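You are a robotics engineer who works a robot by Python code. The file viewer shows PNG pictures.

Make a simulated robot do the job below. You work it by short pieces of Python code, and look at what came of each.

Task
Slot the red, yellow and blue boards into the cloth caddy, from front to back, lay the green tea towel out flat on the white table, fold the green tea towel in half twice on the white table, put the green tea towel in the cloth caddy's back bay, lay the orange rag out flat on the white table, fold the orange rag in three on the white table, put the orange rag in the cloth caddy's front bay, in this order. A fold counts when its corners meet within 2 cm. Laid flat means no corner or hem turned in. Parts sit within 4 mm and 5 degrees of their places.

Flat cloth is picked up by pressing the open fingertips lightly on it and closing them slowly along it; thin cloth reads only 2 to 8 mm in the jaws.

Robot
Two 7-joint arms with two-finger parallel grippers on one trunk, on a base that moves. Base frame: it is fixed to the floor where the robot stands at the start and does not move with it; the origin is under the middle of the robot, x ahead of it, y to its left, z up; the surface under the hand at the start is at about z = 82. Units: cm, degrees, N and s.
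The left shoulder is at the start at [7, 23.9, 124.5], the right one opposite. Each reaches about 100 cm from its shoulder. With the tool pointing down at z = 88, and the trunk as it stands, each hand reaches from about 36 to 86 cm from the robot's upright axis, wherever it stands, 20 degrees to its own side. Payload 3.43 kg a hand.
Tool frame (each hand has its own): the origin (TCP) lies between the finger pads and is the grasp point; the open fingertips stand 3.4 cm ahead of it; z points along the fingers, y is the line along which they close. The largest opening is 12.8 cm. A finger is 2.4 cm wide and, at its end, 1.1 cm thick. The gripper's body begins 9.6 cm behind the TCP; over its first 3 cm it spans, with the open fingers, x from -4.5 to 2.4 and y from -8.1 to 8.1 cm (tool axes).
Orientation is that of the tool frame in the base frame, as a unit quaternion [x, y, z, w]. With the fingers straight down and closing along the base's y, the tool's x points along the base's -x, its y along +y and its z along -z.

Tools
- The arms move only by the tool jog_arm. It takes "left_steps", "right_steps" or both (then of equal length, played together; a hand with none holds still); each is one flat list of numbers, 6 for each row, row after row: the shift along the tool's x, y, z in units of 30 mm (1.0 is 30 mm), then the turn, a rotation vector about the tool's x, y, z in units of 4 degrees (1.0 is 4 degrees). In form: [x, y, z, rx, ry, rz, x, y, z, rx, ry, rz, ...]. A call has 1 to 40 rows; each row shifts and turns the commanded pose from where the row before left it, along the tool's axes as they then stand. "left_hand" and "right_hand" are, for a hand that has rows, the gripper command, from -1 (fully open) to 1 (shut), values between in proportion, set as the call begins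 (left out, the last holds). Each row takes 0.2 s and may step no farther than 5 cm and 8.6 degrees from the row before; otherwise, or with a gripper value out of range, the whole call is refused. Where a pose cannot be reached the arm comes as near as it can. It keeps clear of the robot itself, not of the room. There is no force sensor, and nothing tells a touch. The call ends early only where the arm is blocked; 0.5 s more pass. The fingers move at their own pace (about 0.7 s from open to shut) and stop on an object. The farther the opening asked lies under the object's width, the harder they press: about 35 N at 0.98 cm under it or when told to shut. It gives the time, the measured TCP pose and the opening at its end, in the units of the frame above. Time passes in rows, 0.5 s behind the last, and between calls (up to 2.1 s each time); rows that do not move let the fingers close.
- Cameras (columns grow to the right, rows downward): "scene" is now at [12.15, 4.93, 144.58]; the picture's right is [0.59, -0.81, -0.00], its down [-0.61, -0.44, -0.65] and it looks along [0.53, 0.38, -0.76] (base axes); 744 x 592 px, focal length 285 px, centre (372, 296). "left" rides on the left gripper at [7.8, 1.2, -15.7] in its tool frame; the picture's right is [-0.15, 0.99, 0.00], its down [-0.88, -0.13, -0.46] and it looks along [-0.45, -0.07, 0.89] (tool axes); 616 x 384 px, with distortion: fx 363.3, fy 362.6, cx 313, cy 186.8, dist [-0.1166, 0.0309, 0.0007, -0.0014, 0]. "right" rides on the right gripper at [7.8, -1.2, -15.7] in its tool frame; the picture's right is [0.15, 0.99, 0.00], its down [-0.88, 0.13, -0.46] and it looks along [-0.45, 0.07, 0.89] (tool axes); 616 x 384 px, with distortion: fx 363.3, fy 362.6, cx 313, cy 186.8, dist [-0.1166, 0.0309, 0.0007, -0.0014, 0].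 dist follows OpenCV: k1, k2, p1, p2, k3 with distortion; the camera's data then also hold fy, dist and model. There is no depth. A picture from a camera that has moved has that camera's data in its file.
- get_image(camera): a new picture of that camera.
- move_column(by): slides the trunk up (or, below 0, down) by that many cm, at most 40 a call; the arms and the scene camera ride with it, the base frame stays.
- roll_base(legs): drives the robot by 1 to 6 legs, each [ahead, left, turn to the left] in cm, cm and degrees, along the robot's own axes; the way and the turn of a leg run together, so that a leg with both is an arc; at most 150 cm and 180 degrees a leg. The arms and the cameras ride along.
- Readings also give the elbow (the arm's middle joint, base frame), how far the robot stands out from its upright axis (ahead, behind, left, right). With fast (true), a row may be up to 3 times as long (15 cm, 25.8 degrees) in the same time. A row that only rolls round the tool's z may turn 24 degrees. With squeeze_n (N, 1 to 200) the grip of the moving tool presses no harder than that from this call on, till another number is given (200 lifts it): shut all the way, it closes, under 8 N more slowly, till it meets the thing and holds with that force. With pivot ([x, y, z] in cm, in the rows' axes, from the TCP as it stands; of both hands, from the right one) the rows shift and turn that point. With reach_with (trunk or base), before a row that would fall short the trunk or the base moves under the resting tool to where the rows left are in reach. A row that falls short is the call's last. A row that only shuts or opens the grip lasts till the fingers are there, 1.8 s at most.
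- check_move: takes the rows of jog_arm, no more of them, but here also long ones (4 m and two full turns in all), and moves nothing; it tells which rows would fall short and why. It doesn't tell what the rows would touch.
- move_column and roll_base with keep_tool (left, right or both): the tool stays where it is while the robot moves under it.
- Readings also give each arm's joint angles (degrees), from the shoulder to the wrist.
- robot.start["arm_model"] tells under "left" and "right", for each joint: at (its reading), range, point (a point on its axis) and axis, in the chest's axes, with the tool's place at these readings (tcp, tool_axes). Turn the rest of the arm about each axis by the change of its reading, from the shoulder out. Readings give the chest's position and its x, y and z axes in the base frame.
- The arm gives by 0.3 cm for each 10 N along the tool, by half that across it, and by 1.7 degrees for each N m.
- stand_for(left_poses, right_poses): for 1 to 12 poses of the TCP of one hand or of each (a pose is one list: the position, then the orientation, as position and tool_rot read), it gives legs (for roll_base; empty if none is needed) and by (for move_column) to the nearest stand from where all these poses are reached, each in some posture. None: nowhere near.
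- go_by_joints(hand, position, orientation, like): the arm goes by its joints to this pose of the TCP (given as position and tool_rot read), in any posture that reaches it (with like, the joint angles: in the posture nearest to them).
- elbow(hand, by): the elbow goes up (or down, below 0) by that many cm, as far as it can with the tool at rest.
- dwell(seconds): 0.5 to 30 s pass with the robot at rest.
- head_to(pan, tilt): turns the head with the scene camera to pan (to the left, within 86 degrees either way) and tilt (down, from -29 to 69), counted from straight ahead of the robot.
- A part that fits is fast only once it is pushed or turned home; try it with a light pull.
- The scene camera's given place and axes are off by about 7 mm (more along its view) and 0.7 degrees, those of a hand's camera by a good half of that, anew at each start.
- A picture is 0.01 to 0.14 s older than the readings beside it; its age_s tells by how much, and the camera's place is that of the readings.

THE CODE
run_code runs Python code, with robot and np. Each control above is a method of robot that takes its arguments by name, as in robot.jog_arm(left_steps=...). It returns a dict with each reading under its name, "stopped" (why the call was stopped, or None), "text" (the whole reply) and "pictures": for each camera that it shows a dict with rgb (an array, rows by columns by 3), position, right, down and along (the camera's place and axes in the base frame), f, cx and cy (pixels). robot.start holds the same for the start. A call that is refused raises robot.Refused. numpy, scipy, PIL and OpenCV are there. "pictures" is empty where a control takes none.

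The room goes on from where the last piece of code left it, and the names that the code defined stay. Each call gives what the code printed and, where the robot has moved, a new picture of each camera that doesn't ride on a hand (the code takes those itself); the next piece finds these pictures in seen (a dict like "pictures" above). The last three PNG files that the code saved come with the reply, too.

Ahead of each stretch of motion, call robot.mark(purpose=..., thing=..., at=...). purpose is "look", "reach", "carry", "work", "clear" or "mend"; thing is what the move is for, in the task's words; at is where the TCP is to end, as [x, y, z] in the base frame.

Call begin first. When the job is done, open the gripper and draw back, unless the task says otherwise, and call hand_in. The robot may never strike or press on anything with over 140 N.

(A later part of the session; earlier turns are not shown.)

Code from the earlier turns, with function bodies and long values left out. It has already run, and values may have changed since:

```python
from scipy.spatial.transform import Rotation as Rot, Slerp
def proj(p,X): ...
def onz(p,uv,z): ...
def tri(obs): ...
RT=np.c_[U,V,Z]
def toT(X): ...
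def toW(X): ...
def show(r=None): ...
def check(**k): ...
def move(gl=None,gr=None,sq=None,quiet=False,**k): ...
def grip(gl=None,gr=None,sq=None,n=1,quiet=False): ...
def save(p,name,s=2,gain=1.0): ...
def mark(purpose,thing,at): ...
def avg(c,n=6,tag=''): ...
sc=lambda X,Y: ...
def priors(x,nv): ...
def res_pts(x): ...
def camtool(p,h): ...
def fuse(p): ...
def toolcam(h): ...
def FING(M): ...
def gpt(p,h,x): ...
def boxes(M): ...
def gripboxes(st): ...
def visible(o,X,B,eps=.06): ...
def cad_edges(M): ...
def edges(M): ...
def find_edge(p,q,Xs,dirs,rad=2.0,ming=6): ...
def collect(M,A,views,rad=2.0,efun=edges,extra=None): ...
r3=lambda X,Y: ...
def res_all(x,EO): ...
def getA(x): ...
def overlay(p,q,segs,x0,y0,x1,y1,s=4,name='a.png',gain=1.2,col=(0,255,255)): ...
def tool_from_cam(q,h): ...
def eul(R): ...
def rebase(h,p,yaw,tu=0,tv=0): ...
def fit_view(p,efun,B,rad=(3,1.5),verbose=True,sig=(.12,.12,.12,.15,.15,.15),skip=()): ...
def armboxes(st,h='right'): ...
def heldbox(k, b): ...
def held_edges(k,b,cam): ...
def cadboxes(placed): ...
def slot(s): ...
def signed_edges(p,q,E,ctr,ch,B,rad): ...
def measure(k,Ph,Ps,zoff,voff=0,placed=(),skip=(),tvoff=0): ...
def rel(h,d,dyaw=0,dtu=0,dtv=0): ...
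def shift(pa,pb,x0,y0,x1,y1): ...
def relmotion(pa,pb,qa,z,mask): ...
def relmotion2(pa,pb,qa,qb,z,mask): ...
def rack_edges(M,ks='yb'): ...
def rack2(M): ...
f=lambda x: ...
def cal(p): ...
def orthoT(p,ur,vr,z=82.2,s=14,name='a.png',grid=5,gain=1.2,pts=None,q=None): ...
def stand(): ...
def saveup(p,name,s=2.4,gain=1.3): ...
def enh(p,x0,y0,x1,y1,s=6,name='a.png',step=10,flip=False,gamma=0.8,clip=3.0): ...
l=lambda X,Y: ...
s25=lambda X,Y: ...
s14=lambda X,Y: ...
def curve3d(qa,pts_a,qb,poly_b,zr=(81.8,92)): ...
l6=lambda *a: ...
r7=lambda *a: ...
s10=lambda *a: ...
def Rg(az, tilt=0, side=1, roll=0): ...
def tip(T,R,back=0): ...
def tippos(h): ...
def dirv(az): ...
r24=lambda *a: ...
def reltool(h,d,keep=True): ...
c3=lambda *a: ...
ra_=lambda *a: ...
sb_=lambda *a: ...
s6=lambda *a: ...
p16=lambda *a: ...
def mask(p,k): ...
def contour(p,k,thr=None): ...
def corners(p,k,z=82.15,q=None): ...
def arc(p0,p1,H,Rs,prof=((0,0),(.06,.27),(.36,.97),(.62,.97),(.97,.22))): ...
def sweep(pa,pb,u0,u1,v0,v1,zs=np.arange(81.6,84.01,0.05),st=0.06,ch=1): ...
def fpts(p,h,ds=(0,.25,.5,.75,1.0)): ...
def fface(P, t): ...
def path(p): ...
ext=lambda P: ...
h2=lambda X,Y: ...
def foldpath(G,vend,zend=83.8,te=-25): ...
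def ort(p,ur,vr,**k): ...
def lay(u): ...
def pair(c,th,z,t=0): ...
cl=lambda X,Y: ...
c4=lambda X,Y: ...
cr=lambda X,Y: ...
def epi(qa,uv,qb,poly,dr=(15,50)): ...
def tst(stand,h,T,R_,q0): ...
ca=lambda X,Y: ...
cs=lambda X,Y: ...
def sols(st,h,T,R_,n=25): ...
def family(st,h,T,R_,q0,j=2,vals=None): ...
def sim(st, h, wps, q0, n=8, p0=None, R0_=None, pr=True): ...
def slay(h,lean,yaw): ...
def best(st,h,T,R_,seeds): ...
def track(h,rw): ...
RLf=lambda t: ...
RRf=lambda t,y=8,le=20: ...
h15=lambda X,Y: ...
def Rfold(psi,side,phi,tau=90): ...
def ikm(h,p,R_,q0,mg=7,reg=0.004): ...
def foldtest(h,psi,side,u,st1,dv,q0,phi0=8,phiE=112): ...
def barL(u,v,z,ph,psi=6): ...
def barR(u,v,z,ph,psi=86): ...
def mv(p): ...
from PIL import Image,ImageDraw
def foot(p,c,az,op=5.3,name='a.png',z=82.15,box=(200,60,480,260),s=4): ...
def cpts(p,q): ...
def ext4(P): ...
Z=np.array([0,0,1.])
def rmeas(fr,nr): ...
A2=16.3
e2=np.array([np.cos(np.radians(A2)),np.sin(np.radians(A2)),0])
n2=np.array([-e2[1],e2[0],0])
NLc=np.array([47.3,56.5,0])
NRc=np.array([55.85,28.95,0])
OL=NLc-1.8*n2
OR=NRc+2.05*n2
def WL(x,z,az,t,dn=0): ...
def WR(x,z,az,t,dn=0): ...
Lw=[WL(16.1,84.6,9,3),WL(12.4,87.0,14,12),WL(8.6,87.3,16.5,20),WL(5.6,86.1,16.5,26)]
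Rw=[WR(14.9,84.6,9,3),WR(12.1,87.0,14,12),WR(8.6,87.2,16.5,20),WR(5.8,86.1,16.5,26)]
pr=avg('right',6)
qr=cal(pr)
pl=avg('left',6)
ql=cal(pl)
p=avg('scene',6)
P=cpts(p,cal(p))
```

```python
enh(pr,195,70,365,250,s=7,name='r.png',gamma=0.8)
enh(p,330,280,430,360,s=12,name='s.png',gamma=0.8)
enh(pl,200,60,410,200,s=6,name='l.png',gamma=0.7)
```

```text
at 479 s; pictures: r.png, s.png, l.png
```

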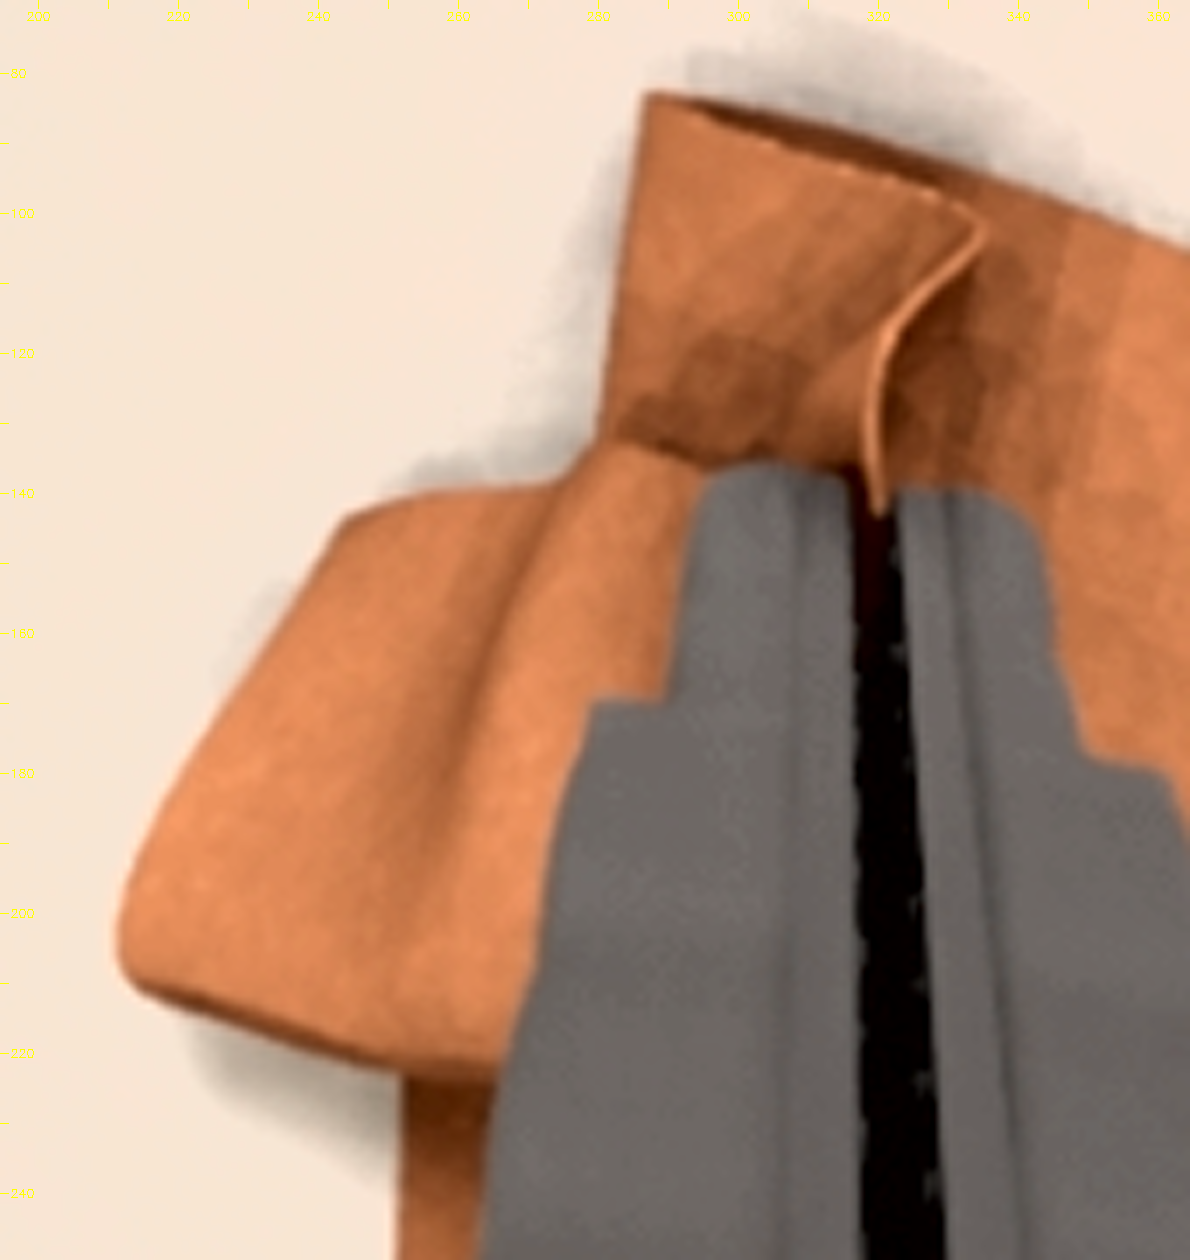

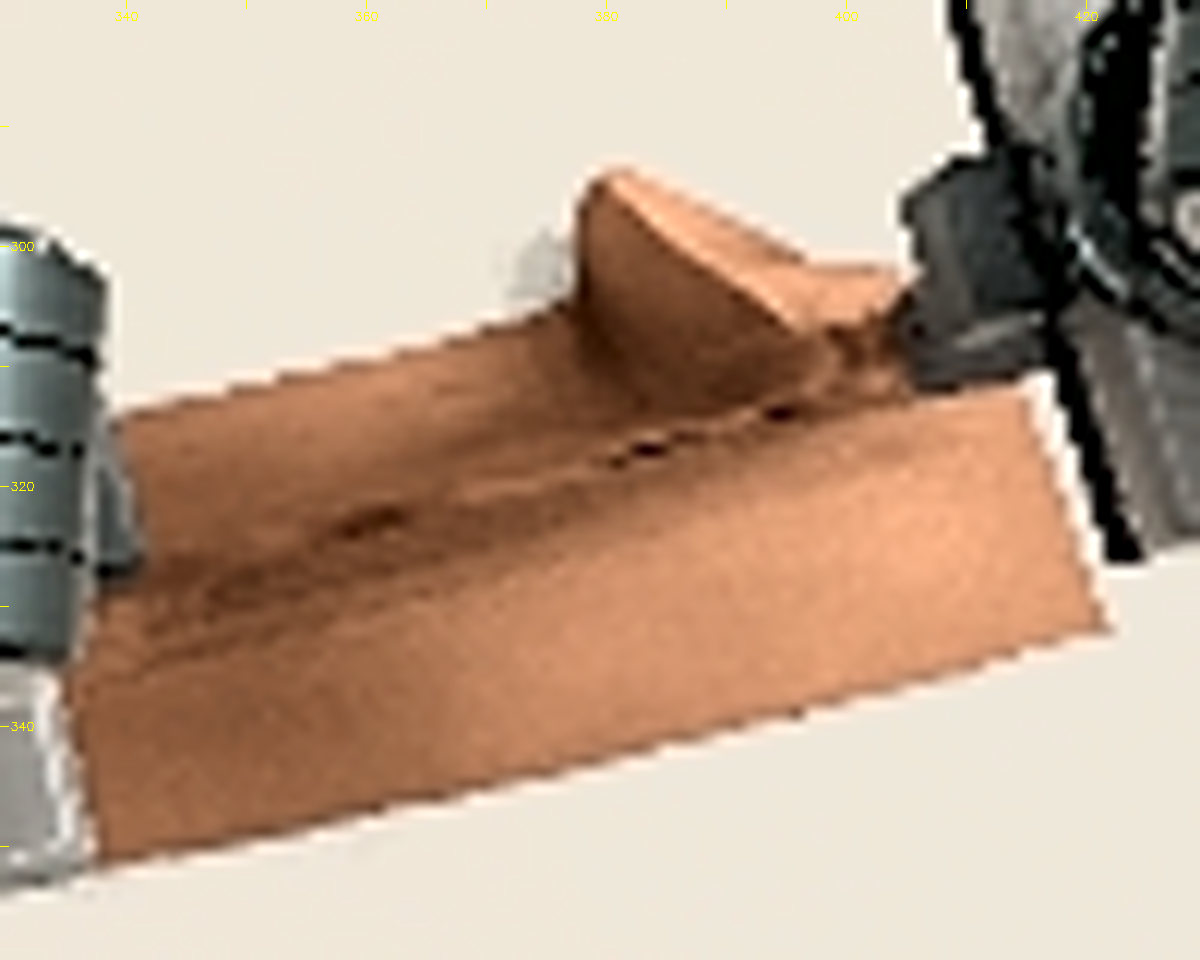

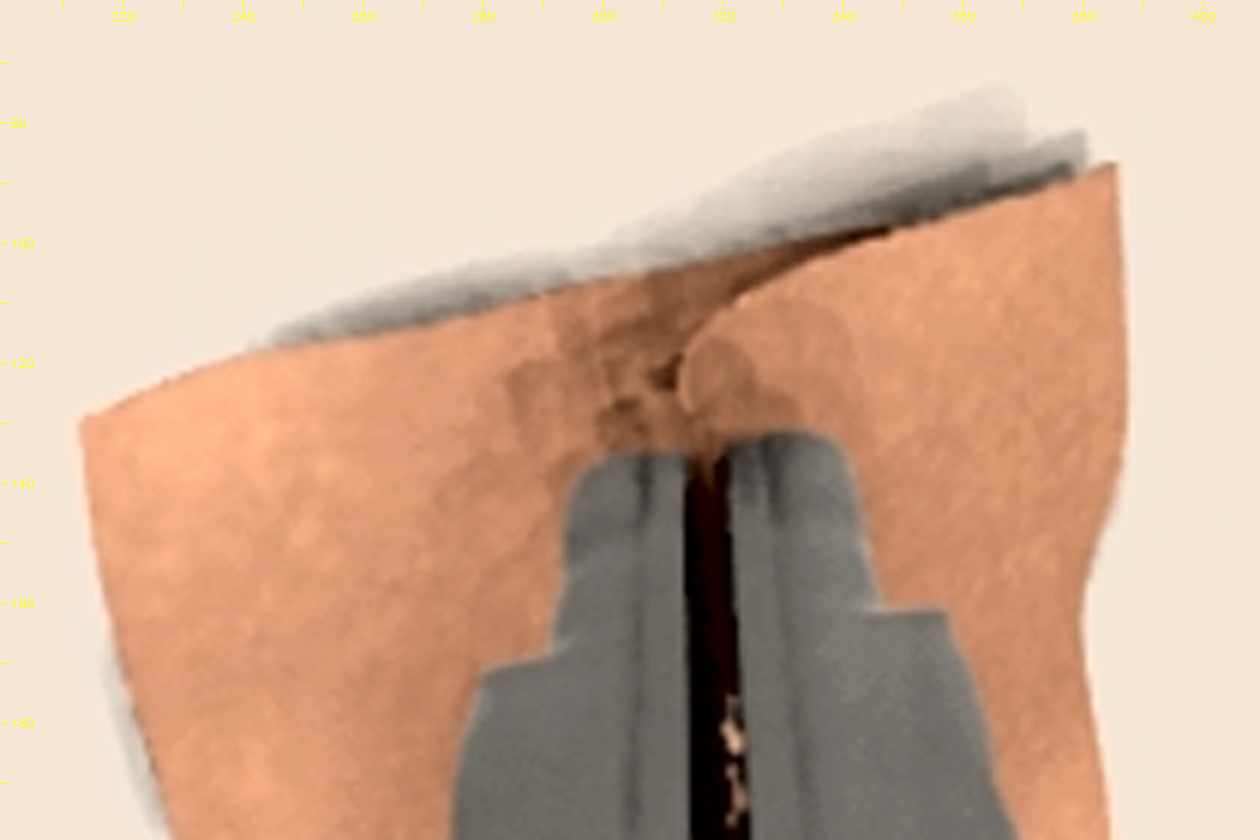

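```python
qs=cal(p)
def fr_(x): 
    x=np.array(x); return np.array([(x-NRc)@e2,(x-NRc)@n2,x[2]]).round(2)
def fl_(x): 
    x=np.array(x); return np.array([(x-NLc)@e2,(x-NLc)@n2,x[2]]).round(2)
def T_(*a):
    r=tri(list(a)); 
    return r
print(T_((qr,(212,205)),(qs,(381,293.8))))
print(T_((qr,(244,143)),(qs,(397,301.3))))
print('tips',fr_(tippos('right')),fl_(tippos('left')))
for nm,uv,z in (('NR',(457,137.5),82.2),('crease',(287,83),82.4),('crease2',(280,132),82.4),('kink',(335,102),83),('kink',(335,102),84),('corner',(244,143),82.3),('corner',(244,143),83.3),('peak',(212,205),85),('hem',(252,225),82.5),('hem',(249,298),82.5)):
    print(nm,fr_(toT(onz(qr,[uv],z)[0])))
for nm,uv,z in (('NL',(213,130),82.2),('FL',(385,87),82.3),('FL',(385,87),83),('h',(380,162),82.4),('h',(388,265),82.4),('nh',(248,286),82.2)):
    print(nm,fl_(toT(onz(ql,[uv],z)[0])))
```

```text
(array([58.26, 50.55, 85.72]), [0.04, 0.04])
(array([58.63, 45.89, 83.68]), [0.71, 0.71])
tips [ 5.86  2.05 85.82] [ 5.74 -1.95 85.74]
NR [-0.63 -0.07 82.2 ]
crease [ 9.93 -0.63 82.4 ]
crease2 [10.05  2.64 82.4 ]
kink [ 6.37 -0.39 83.  ]
kink [ 6.   -0.65 84.  ]
corner [12.89  4.28 82.3 ]
corner [12.2  3.8 83.3]
peak [13.44  8.38 85.  ]
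hem [11.58 10.64 82.5 ]
hem [11.36 18.32 82.5 ]
NL [ 0.78 -0.   82.2 ]
FL [12.84 -0.15 82.3 ]
FL [12.35  0.04 83.  ]
h [11.88 -5.53 82.4 ]
h [ 12.   -15.38  82.4 ]
nh [  0.14 -11.62  82.2 ]
at 479 s; pictures: none, as the robot has not moved
```

```python
def rotT(R,axis,deg): return RT@Rot.from_rotvec(np.radians(deg)*np.array(axis)/np.linalg.norm(axis)).as_matrix()@RT.T@R
nv=np.sin(np.radians(32))*e2+np.cos(np.radians(32))*Z
R1=rotT(Rg(16.5,26,-1),nv,-22)
Rw=[tip(OR+6.2*e2-0.35*n2+87.2*Z,R1)]
Lw=[WL(6.0,87.2,16.5,26)]
c=check(L=Lw,R=Rw,v=8)
if 'short' not in c['text']:
    mark('mend','orange rag',Rw[-1][0])
    move(L=Lw,R=Rw,v=8,w=30)
    pr=avg('right',6); qr=cal(pr); pl=avg('left',6); ql=cal(pl); save(pl,'l.png',2,1.3); save(pr,'r.png',2,1.1)
    p=avg('scene',6); enh(p,300,270,440,370,s=9,name='s.png',gamma=0.8)
    print(fr_(tippos('right')),fl_(tippos('left')))
```

```text
5 rows: every row is in reach
left T [52.14 56.15 90.27] yaw,tu,tv [-75.36   7.5  -25.16] grip 0.22 q [58.8, 30.7, -89.7, 127.1, 34.2, -102.8, 18.1] elb [ 42.1   86.91 111.27]
right T [59.76 32.92 90.19] yaw,tu,tv [ 93.12 -11.28 -28.1 ] grip 0.19 q [59.8, 25.8, -86.6, 114.2, 32.2, -101.6, -6.6] elb [ 43.59   4.09 111.23]
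t 480.9 base T [ 2.06 43.68] -0.1 chest [  2.59  43.78 131.09] stopped None
[ 6.17  1.65 87.29] [ 6.02 -1.67 87.26]
at 481 s; pictures: scene, l.png, r.png, s.png
```

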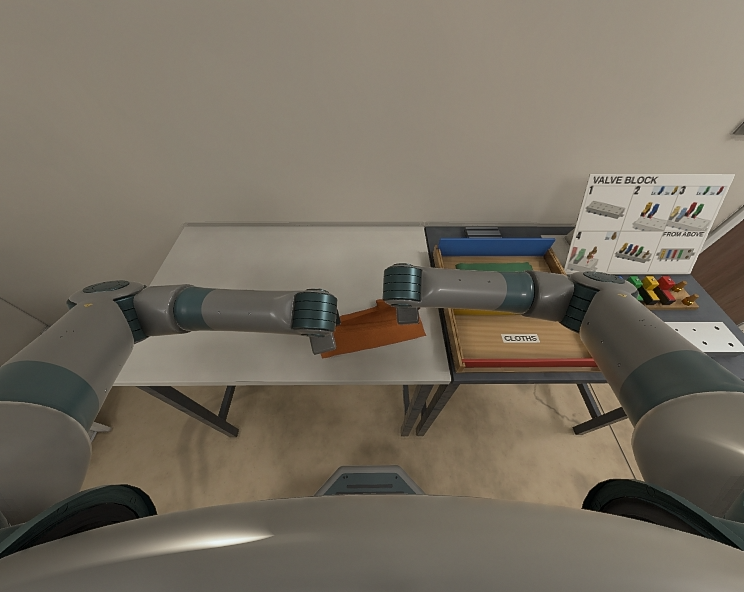

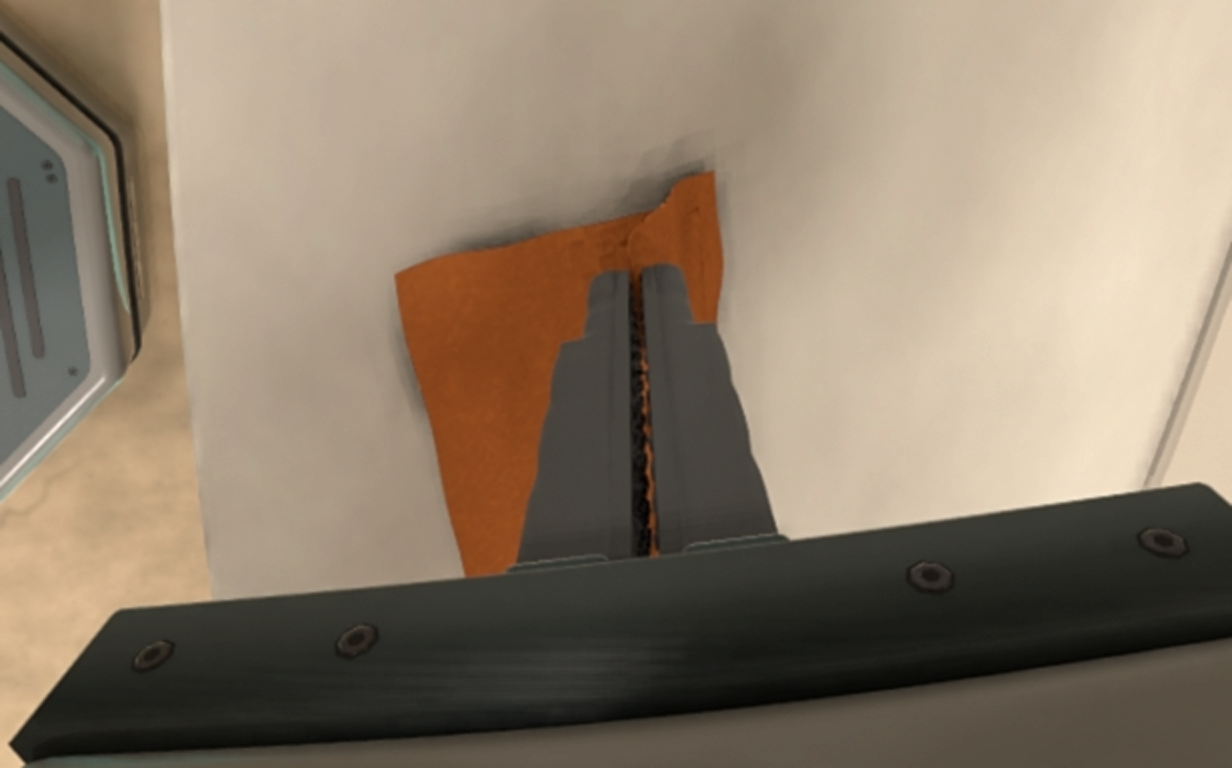

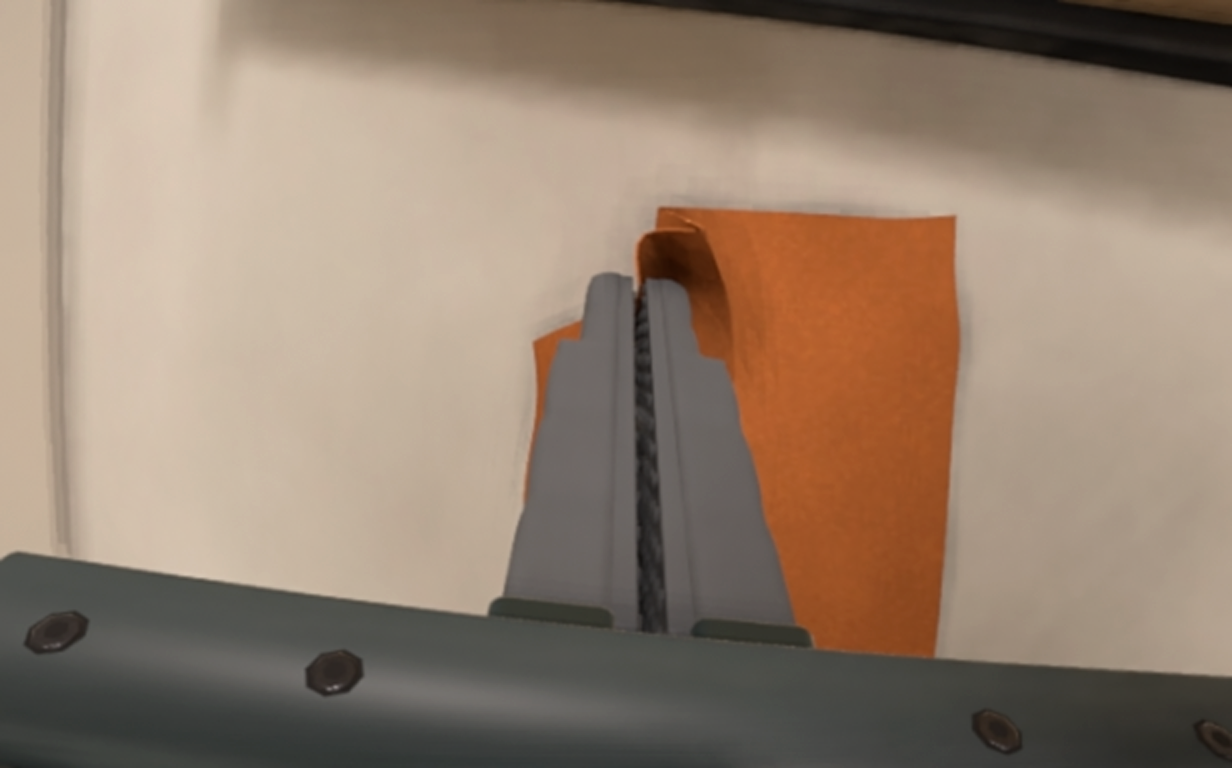

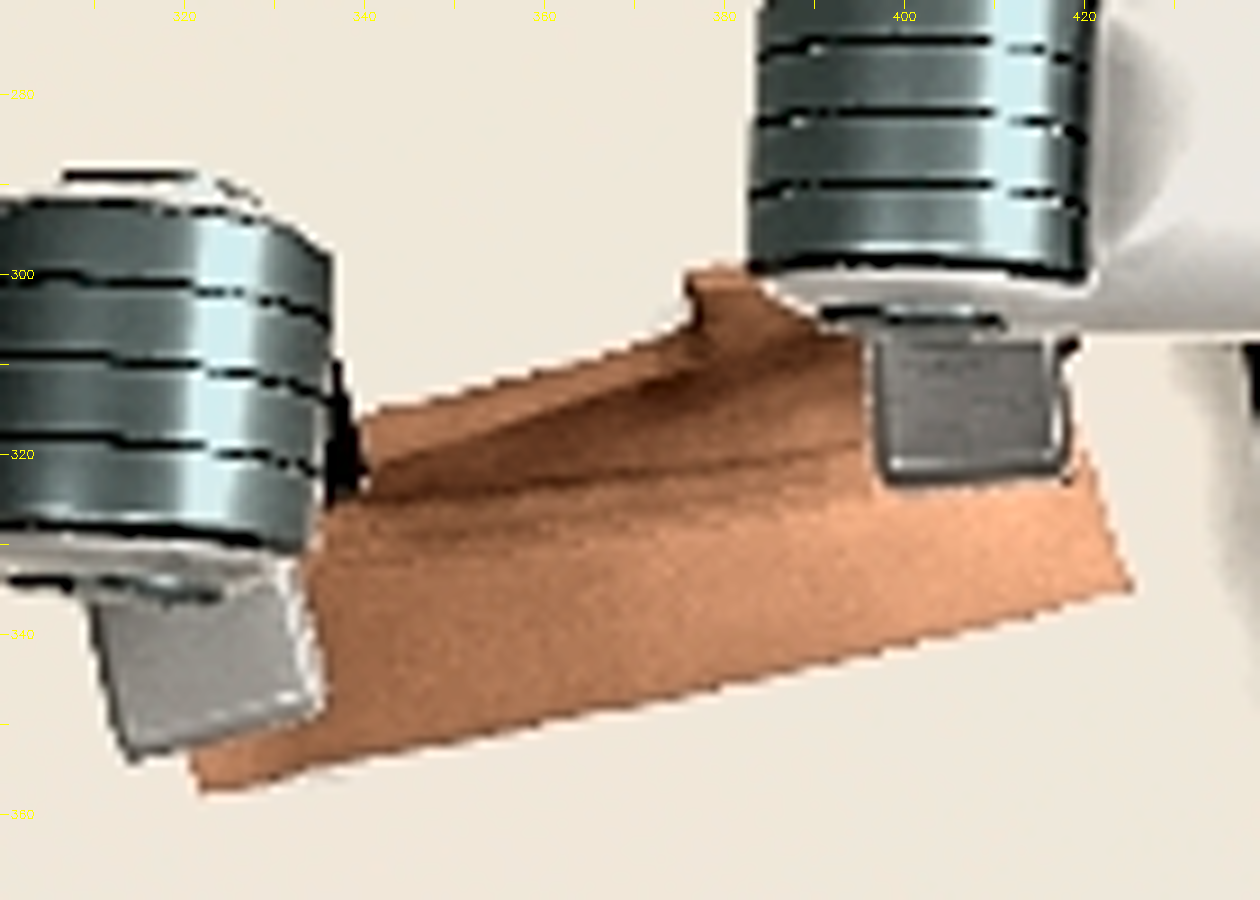

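```python
qs=cal(p)
for nm,uv,z in (('NR',(955,217),82.2),('crease',(658,208),82.4),('kink',(697,228),83),('kink',(697,228),84),('k2',(645,237),85),('k2',(645,237),86),('corner',(534,341),82.2),('corner',(534,341),83.3),('hem',(524,505),82.3),('nh',(935,656),82.2)):
    print(nm,fr_(toT(onz(qr,[h2(*uv)],z)[0])))
for nm,uv,z in (('NL',(395,274),82.2),('FL',(714,171),82.3),('h',(718,322),82.4),('nh',(466,577),82.2)):
    print(nm,fl_(toT(onz(ql,[h2(*uv)],z)[0])))
def overlay(p,q,box,s,name,polys,gamma=0.7):
    a=p['rgb'][box[1]:box[3],box[0]:box[2]].astype(float)
    a=np.clip((a-a.min())/(np.percentile(a,60)*1.25-a.min()),0,1)**gamma*255
    im=Image.fromarray(a.astype(np.uint8)).resize(((box[2]-box[0])*s,(box[3]-box[1])*s),Image.BICUBIC); d=ImageDraw.Draw(im)
    for P_,col in polys:
        uv=proj(q,np.array([toW(x) for x in P_])); d.line([((x-box[0]+.5)*s,(y-box[1]+.5)*s) for x,y in uv],fill=col,width=1)
    im.save(name)
tl,tr=tippos('left'),tippos('right')
polys=[([tl,tr],(0,255,255)),([NLc+9.6*e2+82.3*Z,NRc+9.6*e2+82.3*Z],(0,255,0)),([NLc+82.2*Z,NRc+82.2*Z],(0,0,255)),([tl*[1,1,0]+82.3*Z,tr*[1,1,0]+82.3*Z],(255,255,0))]
p=avg('scene',12); overlay(p,qs,(315,285,430,362),11,'s.png',polys)
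enh(pr,250,85,390,270,s=6,name='r.png',gamma=0.7)
enh(pl,280,70,380,180,s=9,name='l.png',gamma=0.7)
```

```text
NR [-1.8  -0.59 82.2 ]
crease [ 7.27 -1.51 82.4 ]
kink [ 5.73 -0.74 83.  ]
kink [ 5.37 -0.7  84.  ]
k2 [ 6.63 -0.51 85.  ]
k2 [ 6.19 -0.48 86.  ]
corner [12.62  2.87 82.2 ]
corner [11.89  2.74 83.3 ]
hem [13.65  9.29 82.3 ]
nh [-1.42 13.08 82.2 ]
NL [ 0.23 -0.34 82.2 ]
FL [11.82  0.25 82.3 ]
h [11.27 -5.46 82.4 ]
nh [ -0.56 -12.25  82.2 ]
at 481 s; pictures: s.png, r.png, l.png
```

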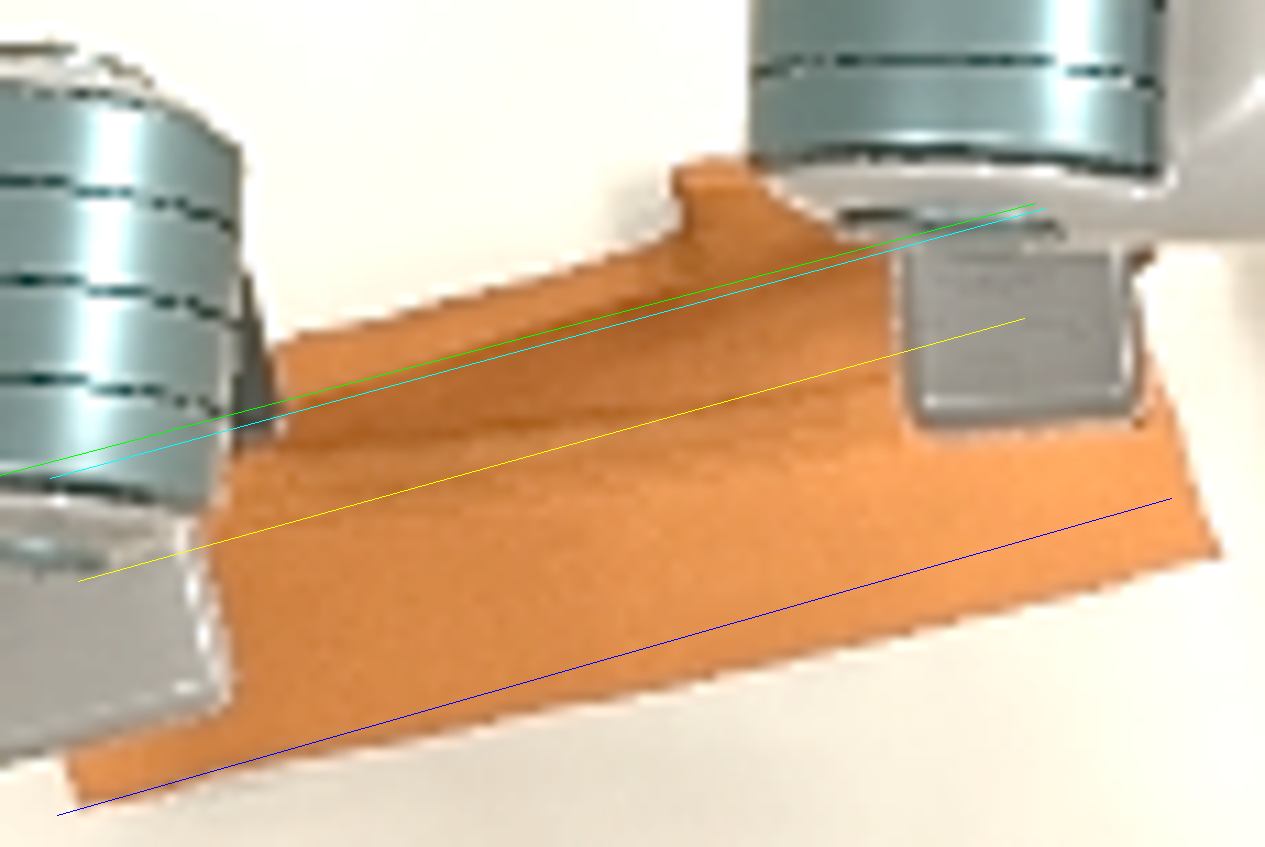

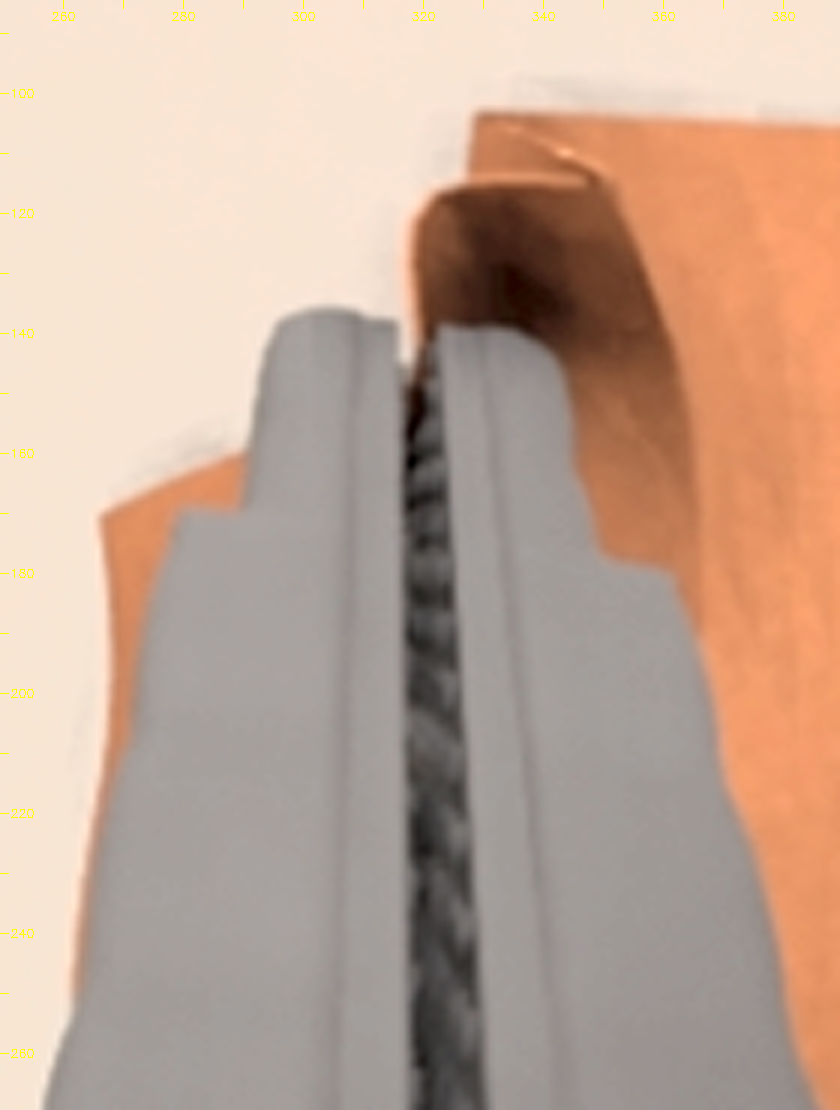

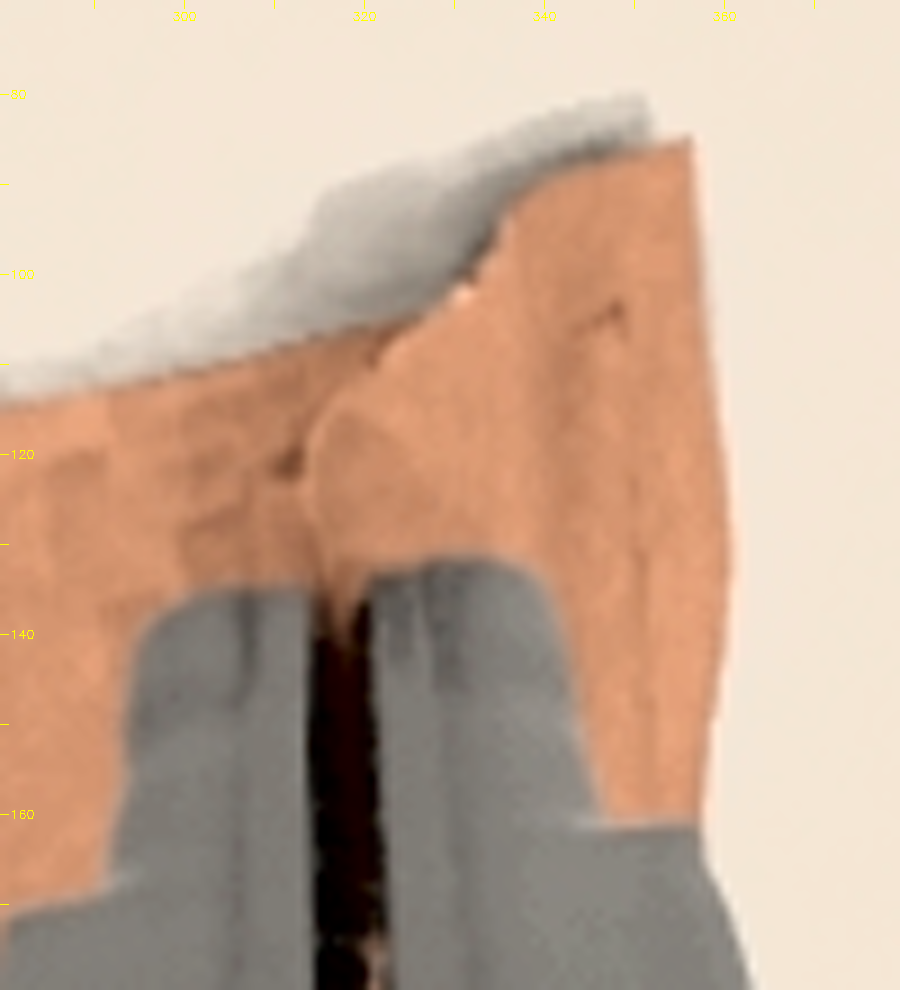

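```python
R2=rotT(Rg(8,15,-1),e2,-14)
Rw=[tip(OR+7.4*e2-0.2*n2+89.0*Z,rotT(Rg(2,22,-1),e2,-12)),tip(OR+9.6*e2-0.15*n2+91.0*Z,R2)]
Lw=[WL(7.8,89.0,15,22,-0.05),WL(10.6,91.0,14,15,-0.1)]
c=check(L=Lw,R=Rw,v=8)
if 'short' not in c['text']:
    mark('mend','orange rag',Rw[-1][0])
    move(L=Lw,R=Rw,v=8,w=30,rnd=1.5)
    pr=avg('right',6); qr=cal(pr); pl=avg('left',6); ql=cal(pl); save(pl,'l.png',2,1.3); save(pr,'r.png',2,1.1)
    p=avg('scene',8); enh(p,300,260,440,370,s=9,name='s.png',gamma=0.8)
    print(fr_(tippos('right')),fl_(tippos('left')))
```

```text
6 rows: every row is in reach
left T [56.83 57.55 94.3 ] yaw,tu,tv [-76.15   3.16 -15.02] grip 0.22 q [64.7, 34.3, -81.4, 119.4, 53.5, -95.9, 5.3] elb [ 42.94  88.9  115.52]
right T [63.44 34.17 94.03] yaw,tu,tv [101.97 -10.82 -19.2 ] grip 0.19 q [67.5, 23.2, -83.7, 105.4, 48.4, -100.0, -21.8] elb [ 46.91   6.01 115.92]
t 482.9 base T [ 2.06 43.68] -0.1 chest [  2.78  43.59 131.  ] stopped None
[ 9.62  1.97 90.92] [10.32 -1.73 91.07]
at 484 s; pictures: scene, l.png, r.png, s.png
```

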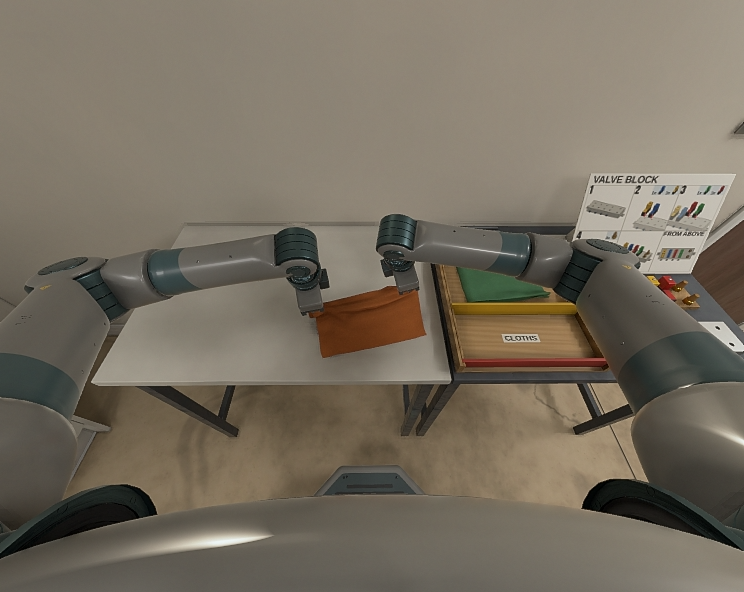

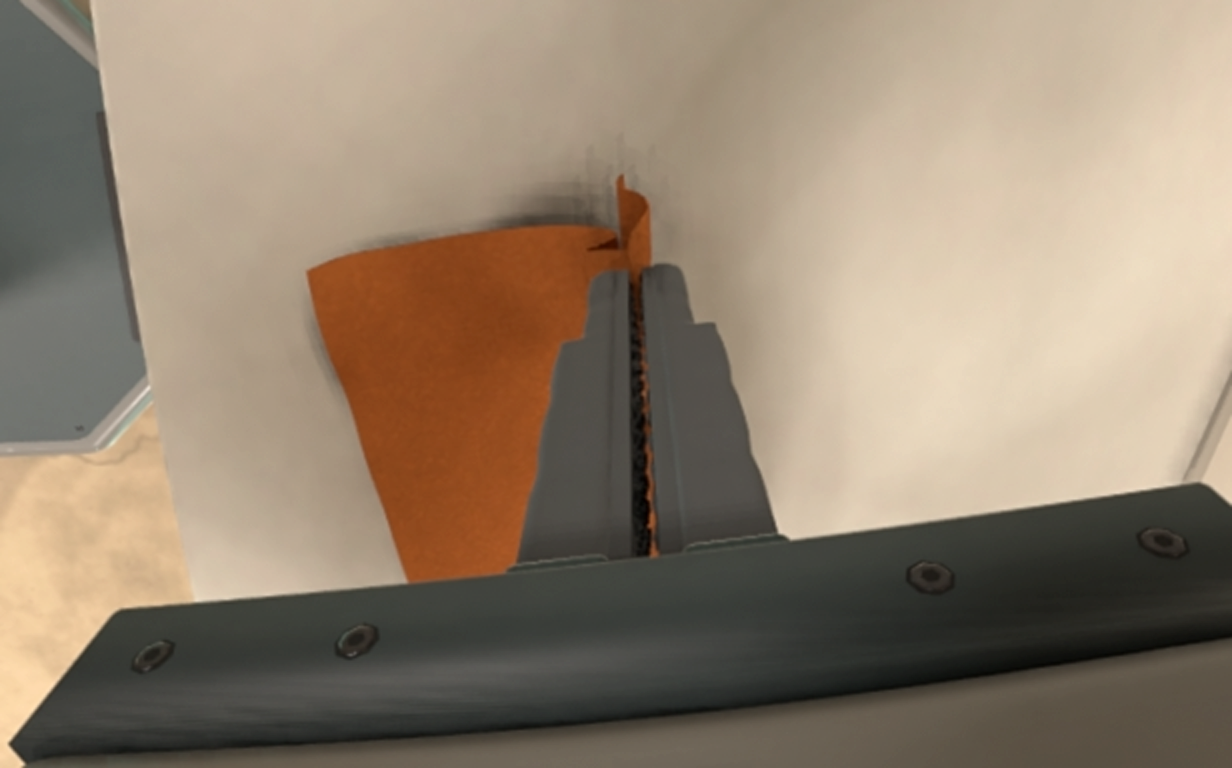

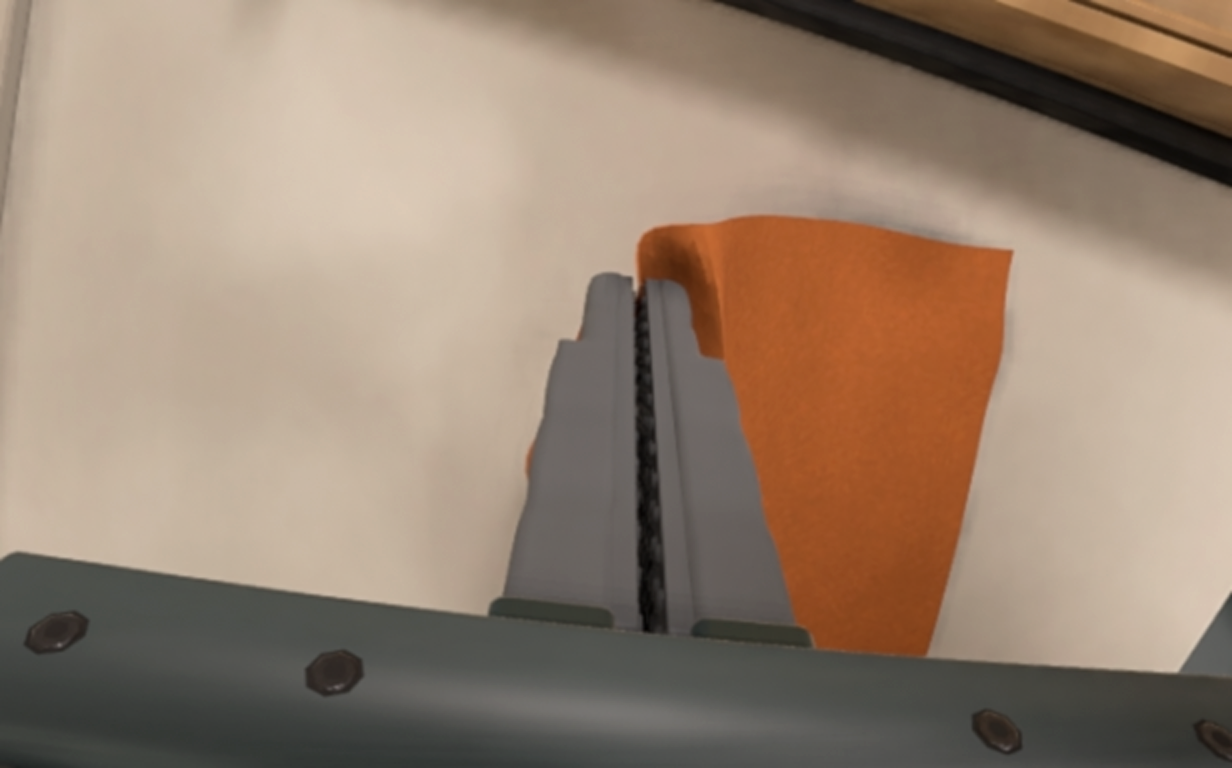

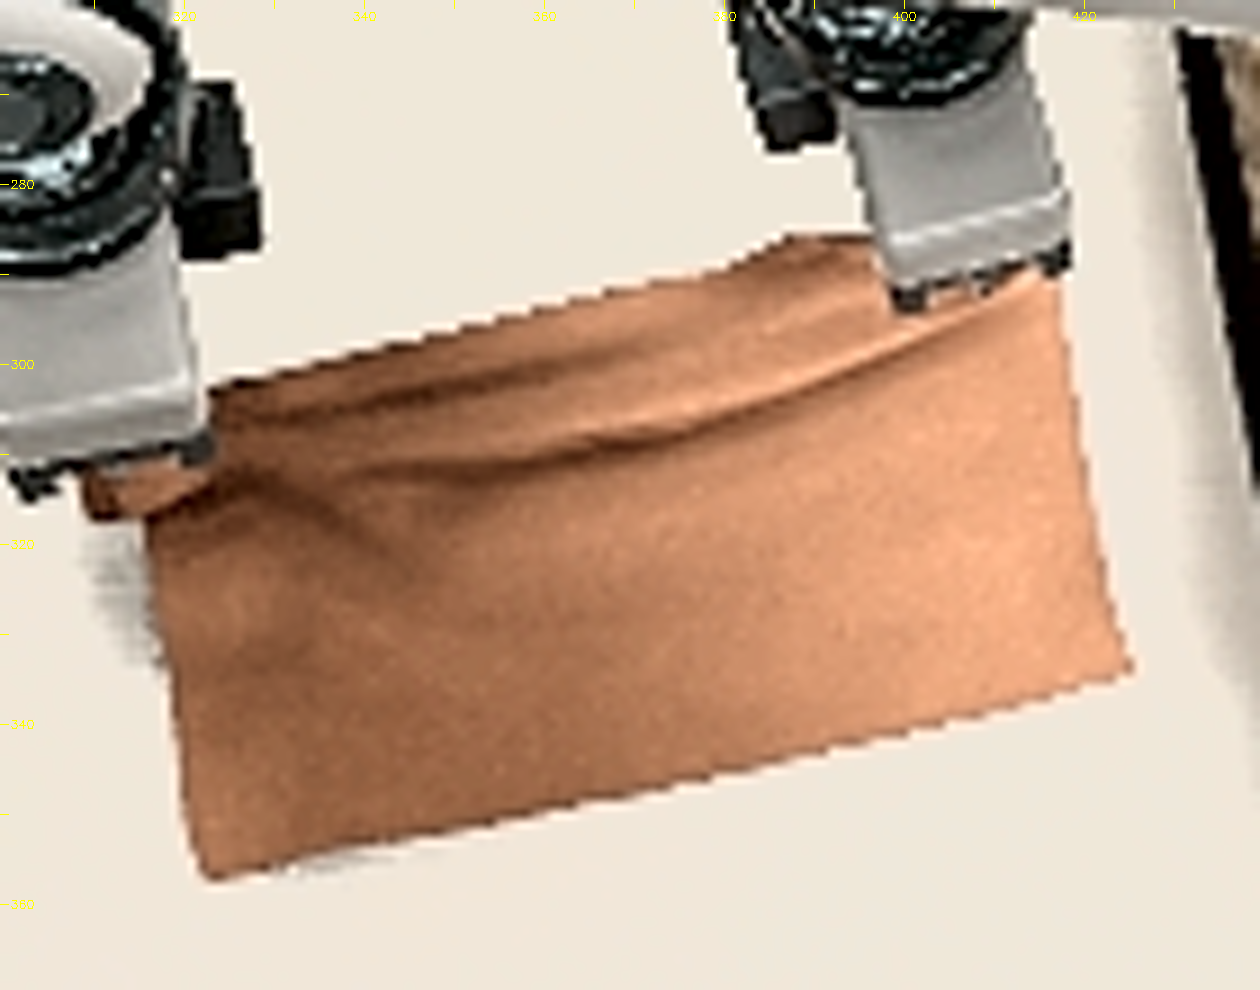

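```python
qs=cal(p)
for uv in ((387,286),(389,286),(393,286)):
    x,r=tri([(qr,h2(527,465)),(qs,uv)]); print(fr_(toT(x)),r)
for z in (83,84,85,86,88): print(z,fr_(toT(onz(qr,[h2(578,337)],z)[0])),fr_(toT(onz(qr,[h2(527,465)],z)[0])))
print('NR',fr_(toT(onz(qr,[h2(1013,251)],82.2)[0])),'NL',fl_(toT(onz(ql,[h2(307,271)],82.2)[0])))
for z in (83,84,85): print('FL',fl_(toT(onz(ql,[h2(622,176)],z)[0])))
print('cam',fr_(toT(qr['position'])))
enh(pr,250,95,390,270,s=6,name='r.png',gamma=0.7)
enh(pl,270,70,370,180,s=9,name='l.png',gamma=0.7)
```

```text
[12.35  6.69 89.94] [0.51, 0.51]
[11.96  6.38 90.51] [0.68, 0.68]
[11.18  5.77 91.65] [1.02, 1.02]
83 [13.68  4.05 83.  ] [15.56  9.6  83.  ]
84 [13.36  3.88 84.  ] [15.17  9.23 84.  ]
85 [13.04  3.71 85.  ] [14.78  8.85 85.  ]
86 [12.72  3.55 86.  ] [14.39  8.48 86.  ]
88 [12.07  3.21 88.  ] [13.6   7.73 88.  ]
NR [-1.77 -0.62 82.2 ] NL [ 0.3  -0.56 82.2 ]
FL [12.35  0.1  83.  ]
FL [12.12  0.33 84.  ]
FL [11.89  0.56 85.  ]
cam [  5.1   -0.42 109.68]
at 484 s; pictures: r.png, l.png
```

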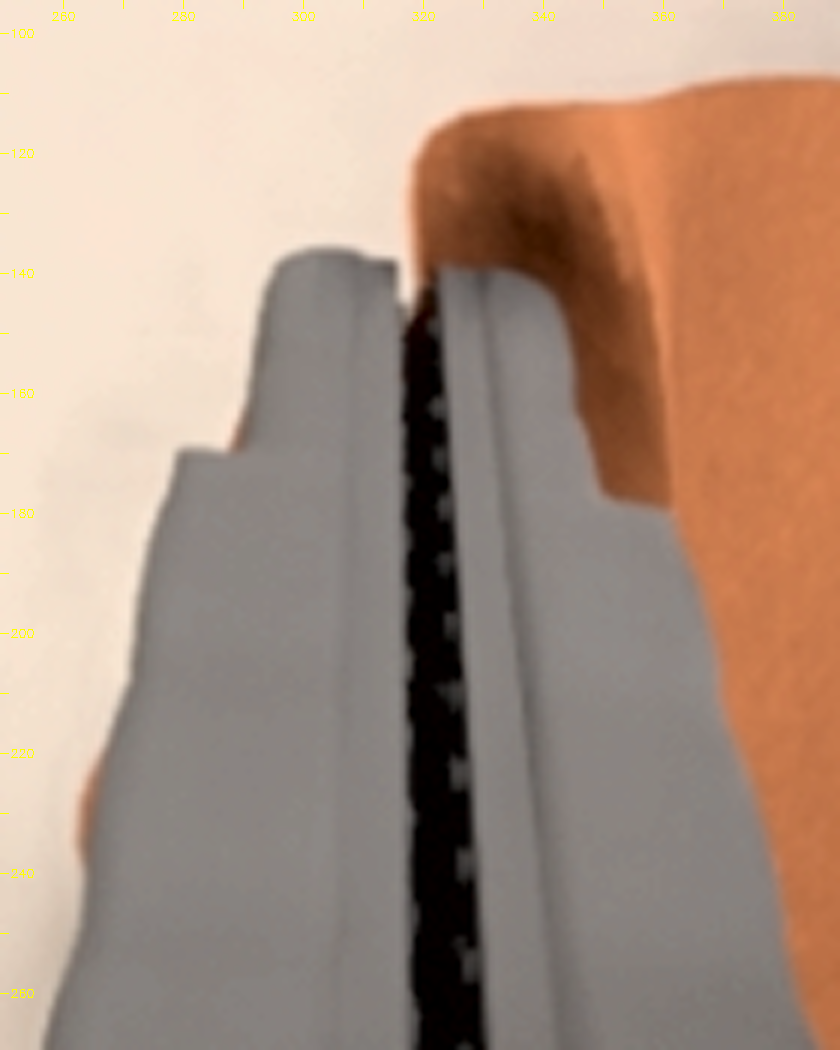

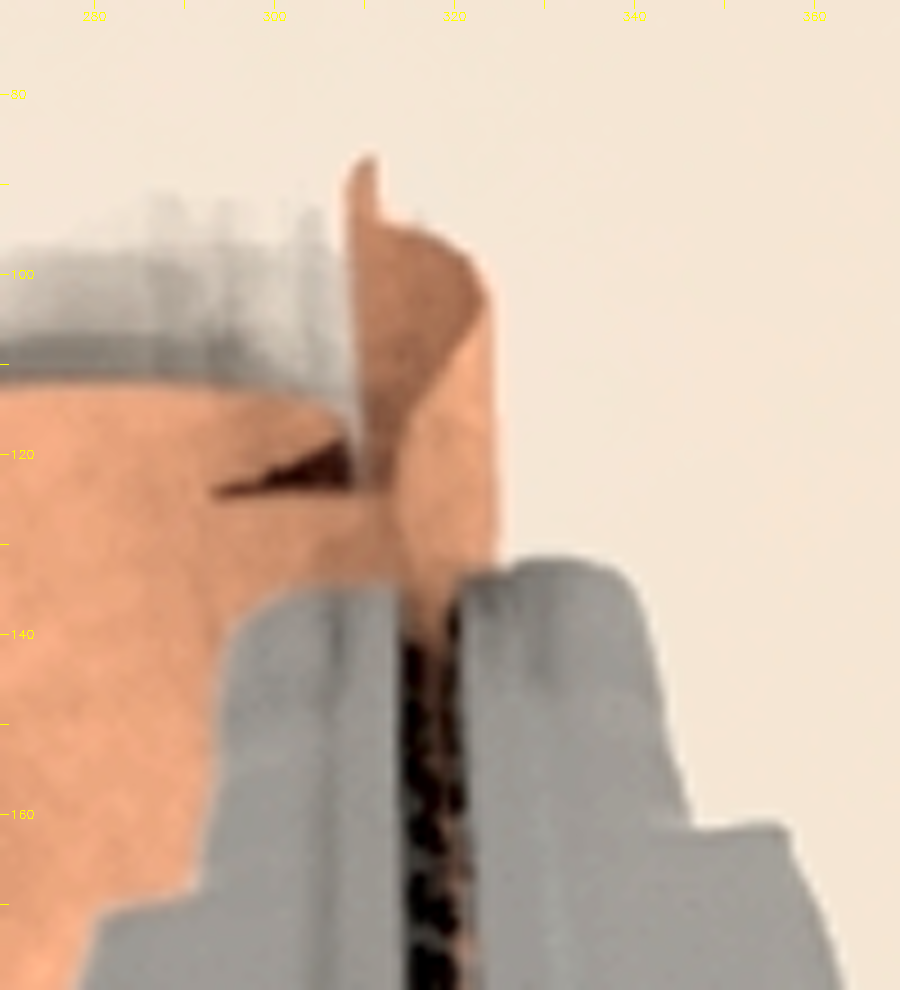

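```python
R3=rotT(Rg(8,6,-1),e2,-34)
Rw=[tip(OR+9.6*e2-0.45*n2+91.0*Z,R3)]
Lw=[WL(10.6,91.0,14,22,-0.1)]
c=check(L=Lw,R=Rw,v=8)
if 'short' not in c['text']:
    mark('mend','orange rag',Rw[-1][0])
    move(L=Lw,R=Rw,v=8,w=30,rnd=1.5)
    pr=avg('right',6); qr=cal(pr); pl=avg('left',6); ql=cal(pl); save(pl,'l.png',2,1.3); save(pr,'r.png',2,1.1)
    p=avg('scene',8); enh(p,300,260,440,370,s=9,name='s.png',gamma=0.8)
    print(fr_(tippos('right')),fl_(tippos('left')))
```

```text
4 rows: every row is in reach
left T [57.04 57.37 93.95] yaw,tu,tv [-76.9    5.26 -21.24] grip 0.22 q [64.2, 33.3, -84.1, 122.0, 45.5, -97.8, 8.5] elb [ 43.13  88.1  114.77]
right T [63.86 34.78 93.79] yaw,tu,tv [104.8  -31.23 -17.22] grip 0.19 q [77.5, 10.9, -100.7, 92.2, 57.8, -107.5, -16.9] elb [ 50.73  14.5  121.46]
t 485.1 base T [ 2.06 43.68] -0.1 chest [  2.8   43.64 131.02] stopped None
[ 9.65  1.44 91.05] [10.84 -1.94 90.84]
at 486 s; pictures: scene, l.png, r.png, s.png
```

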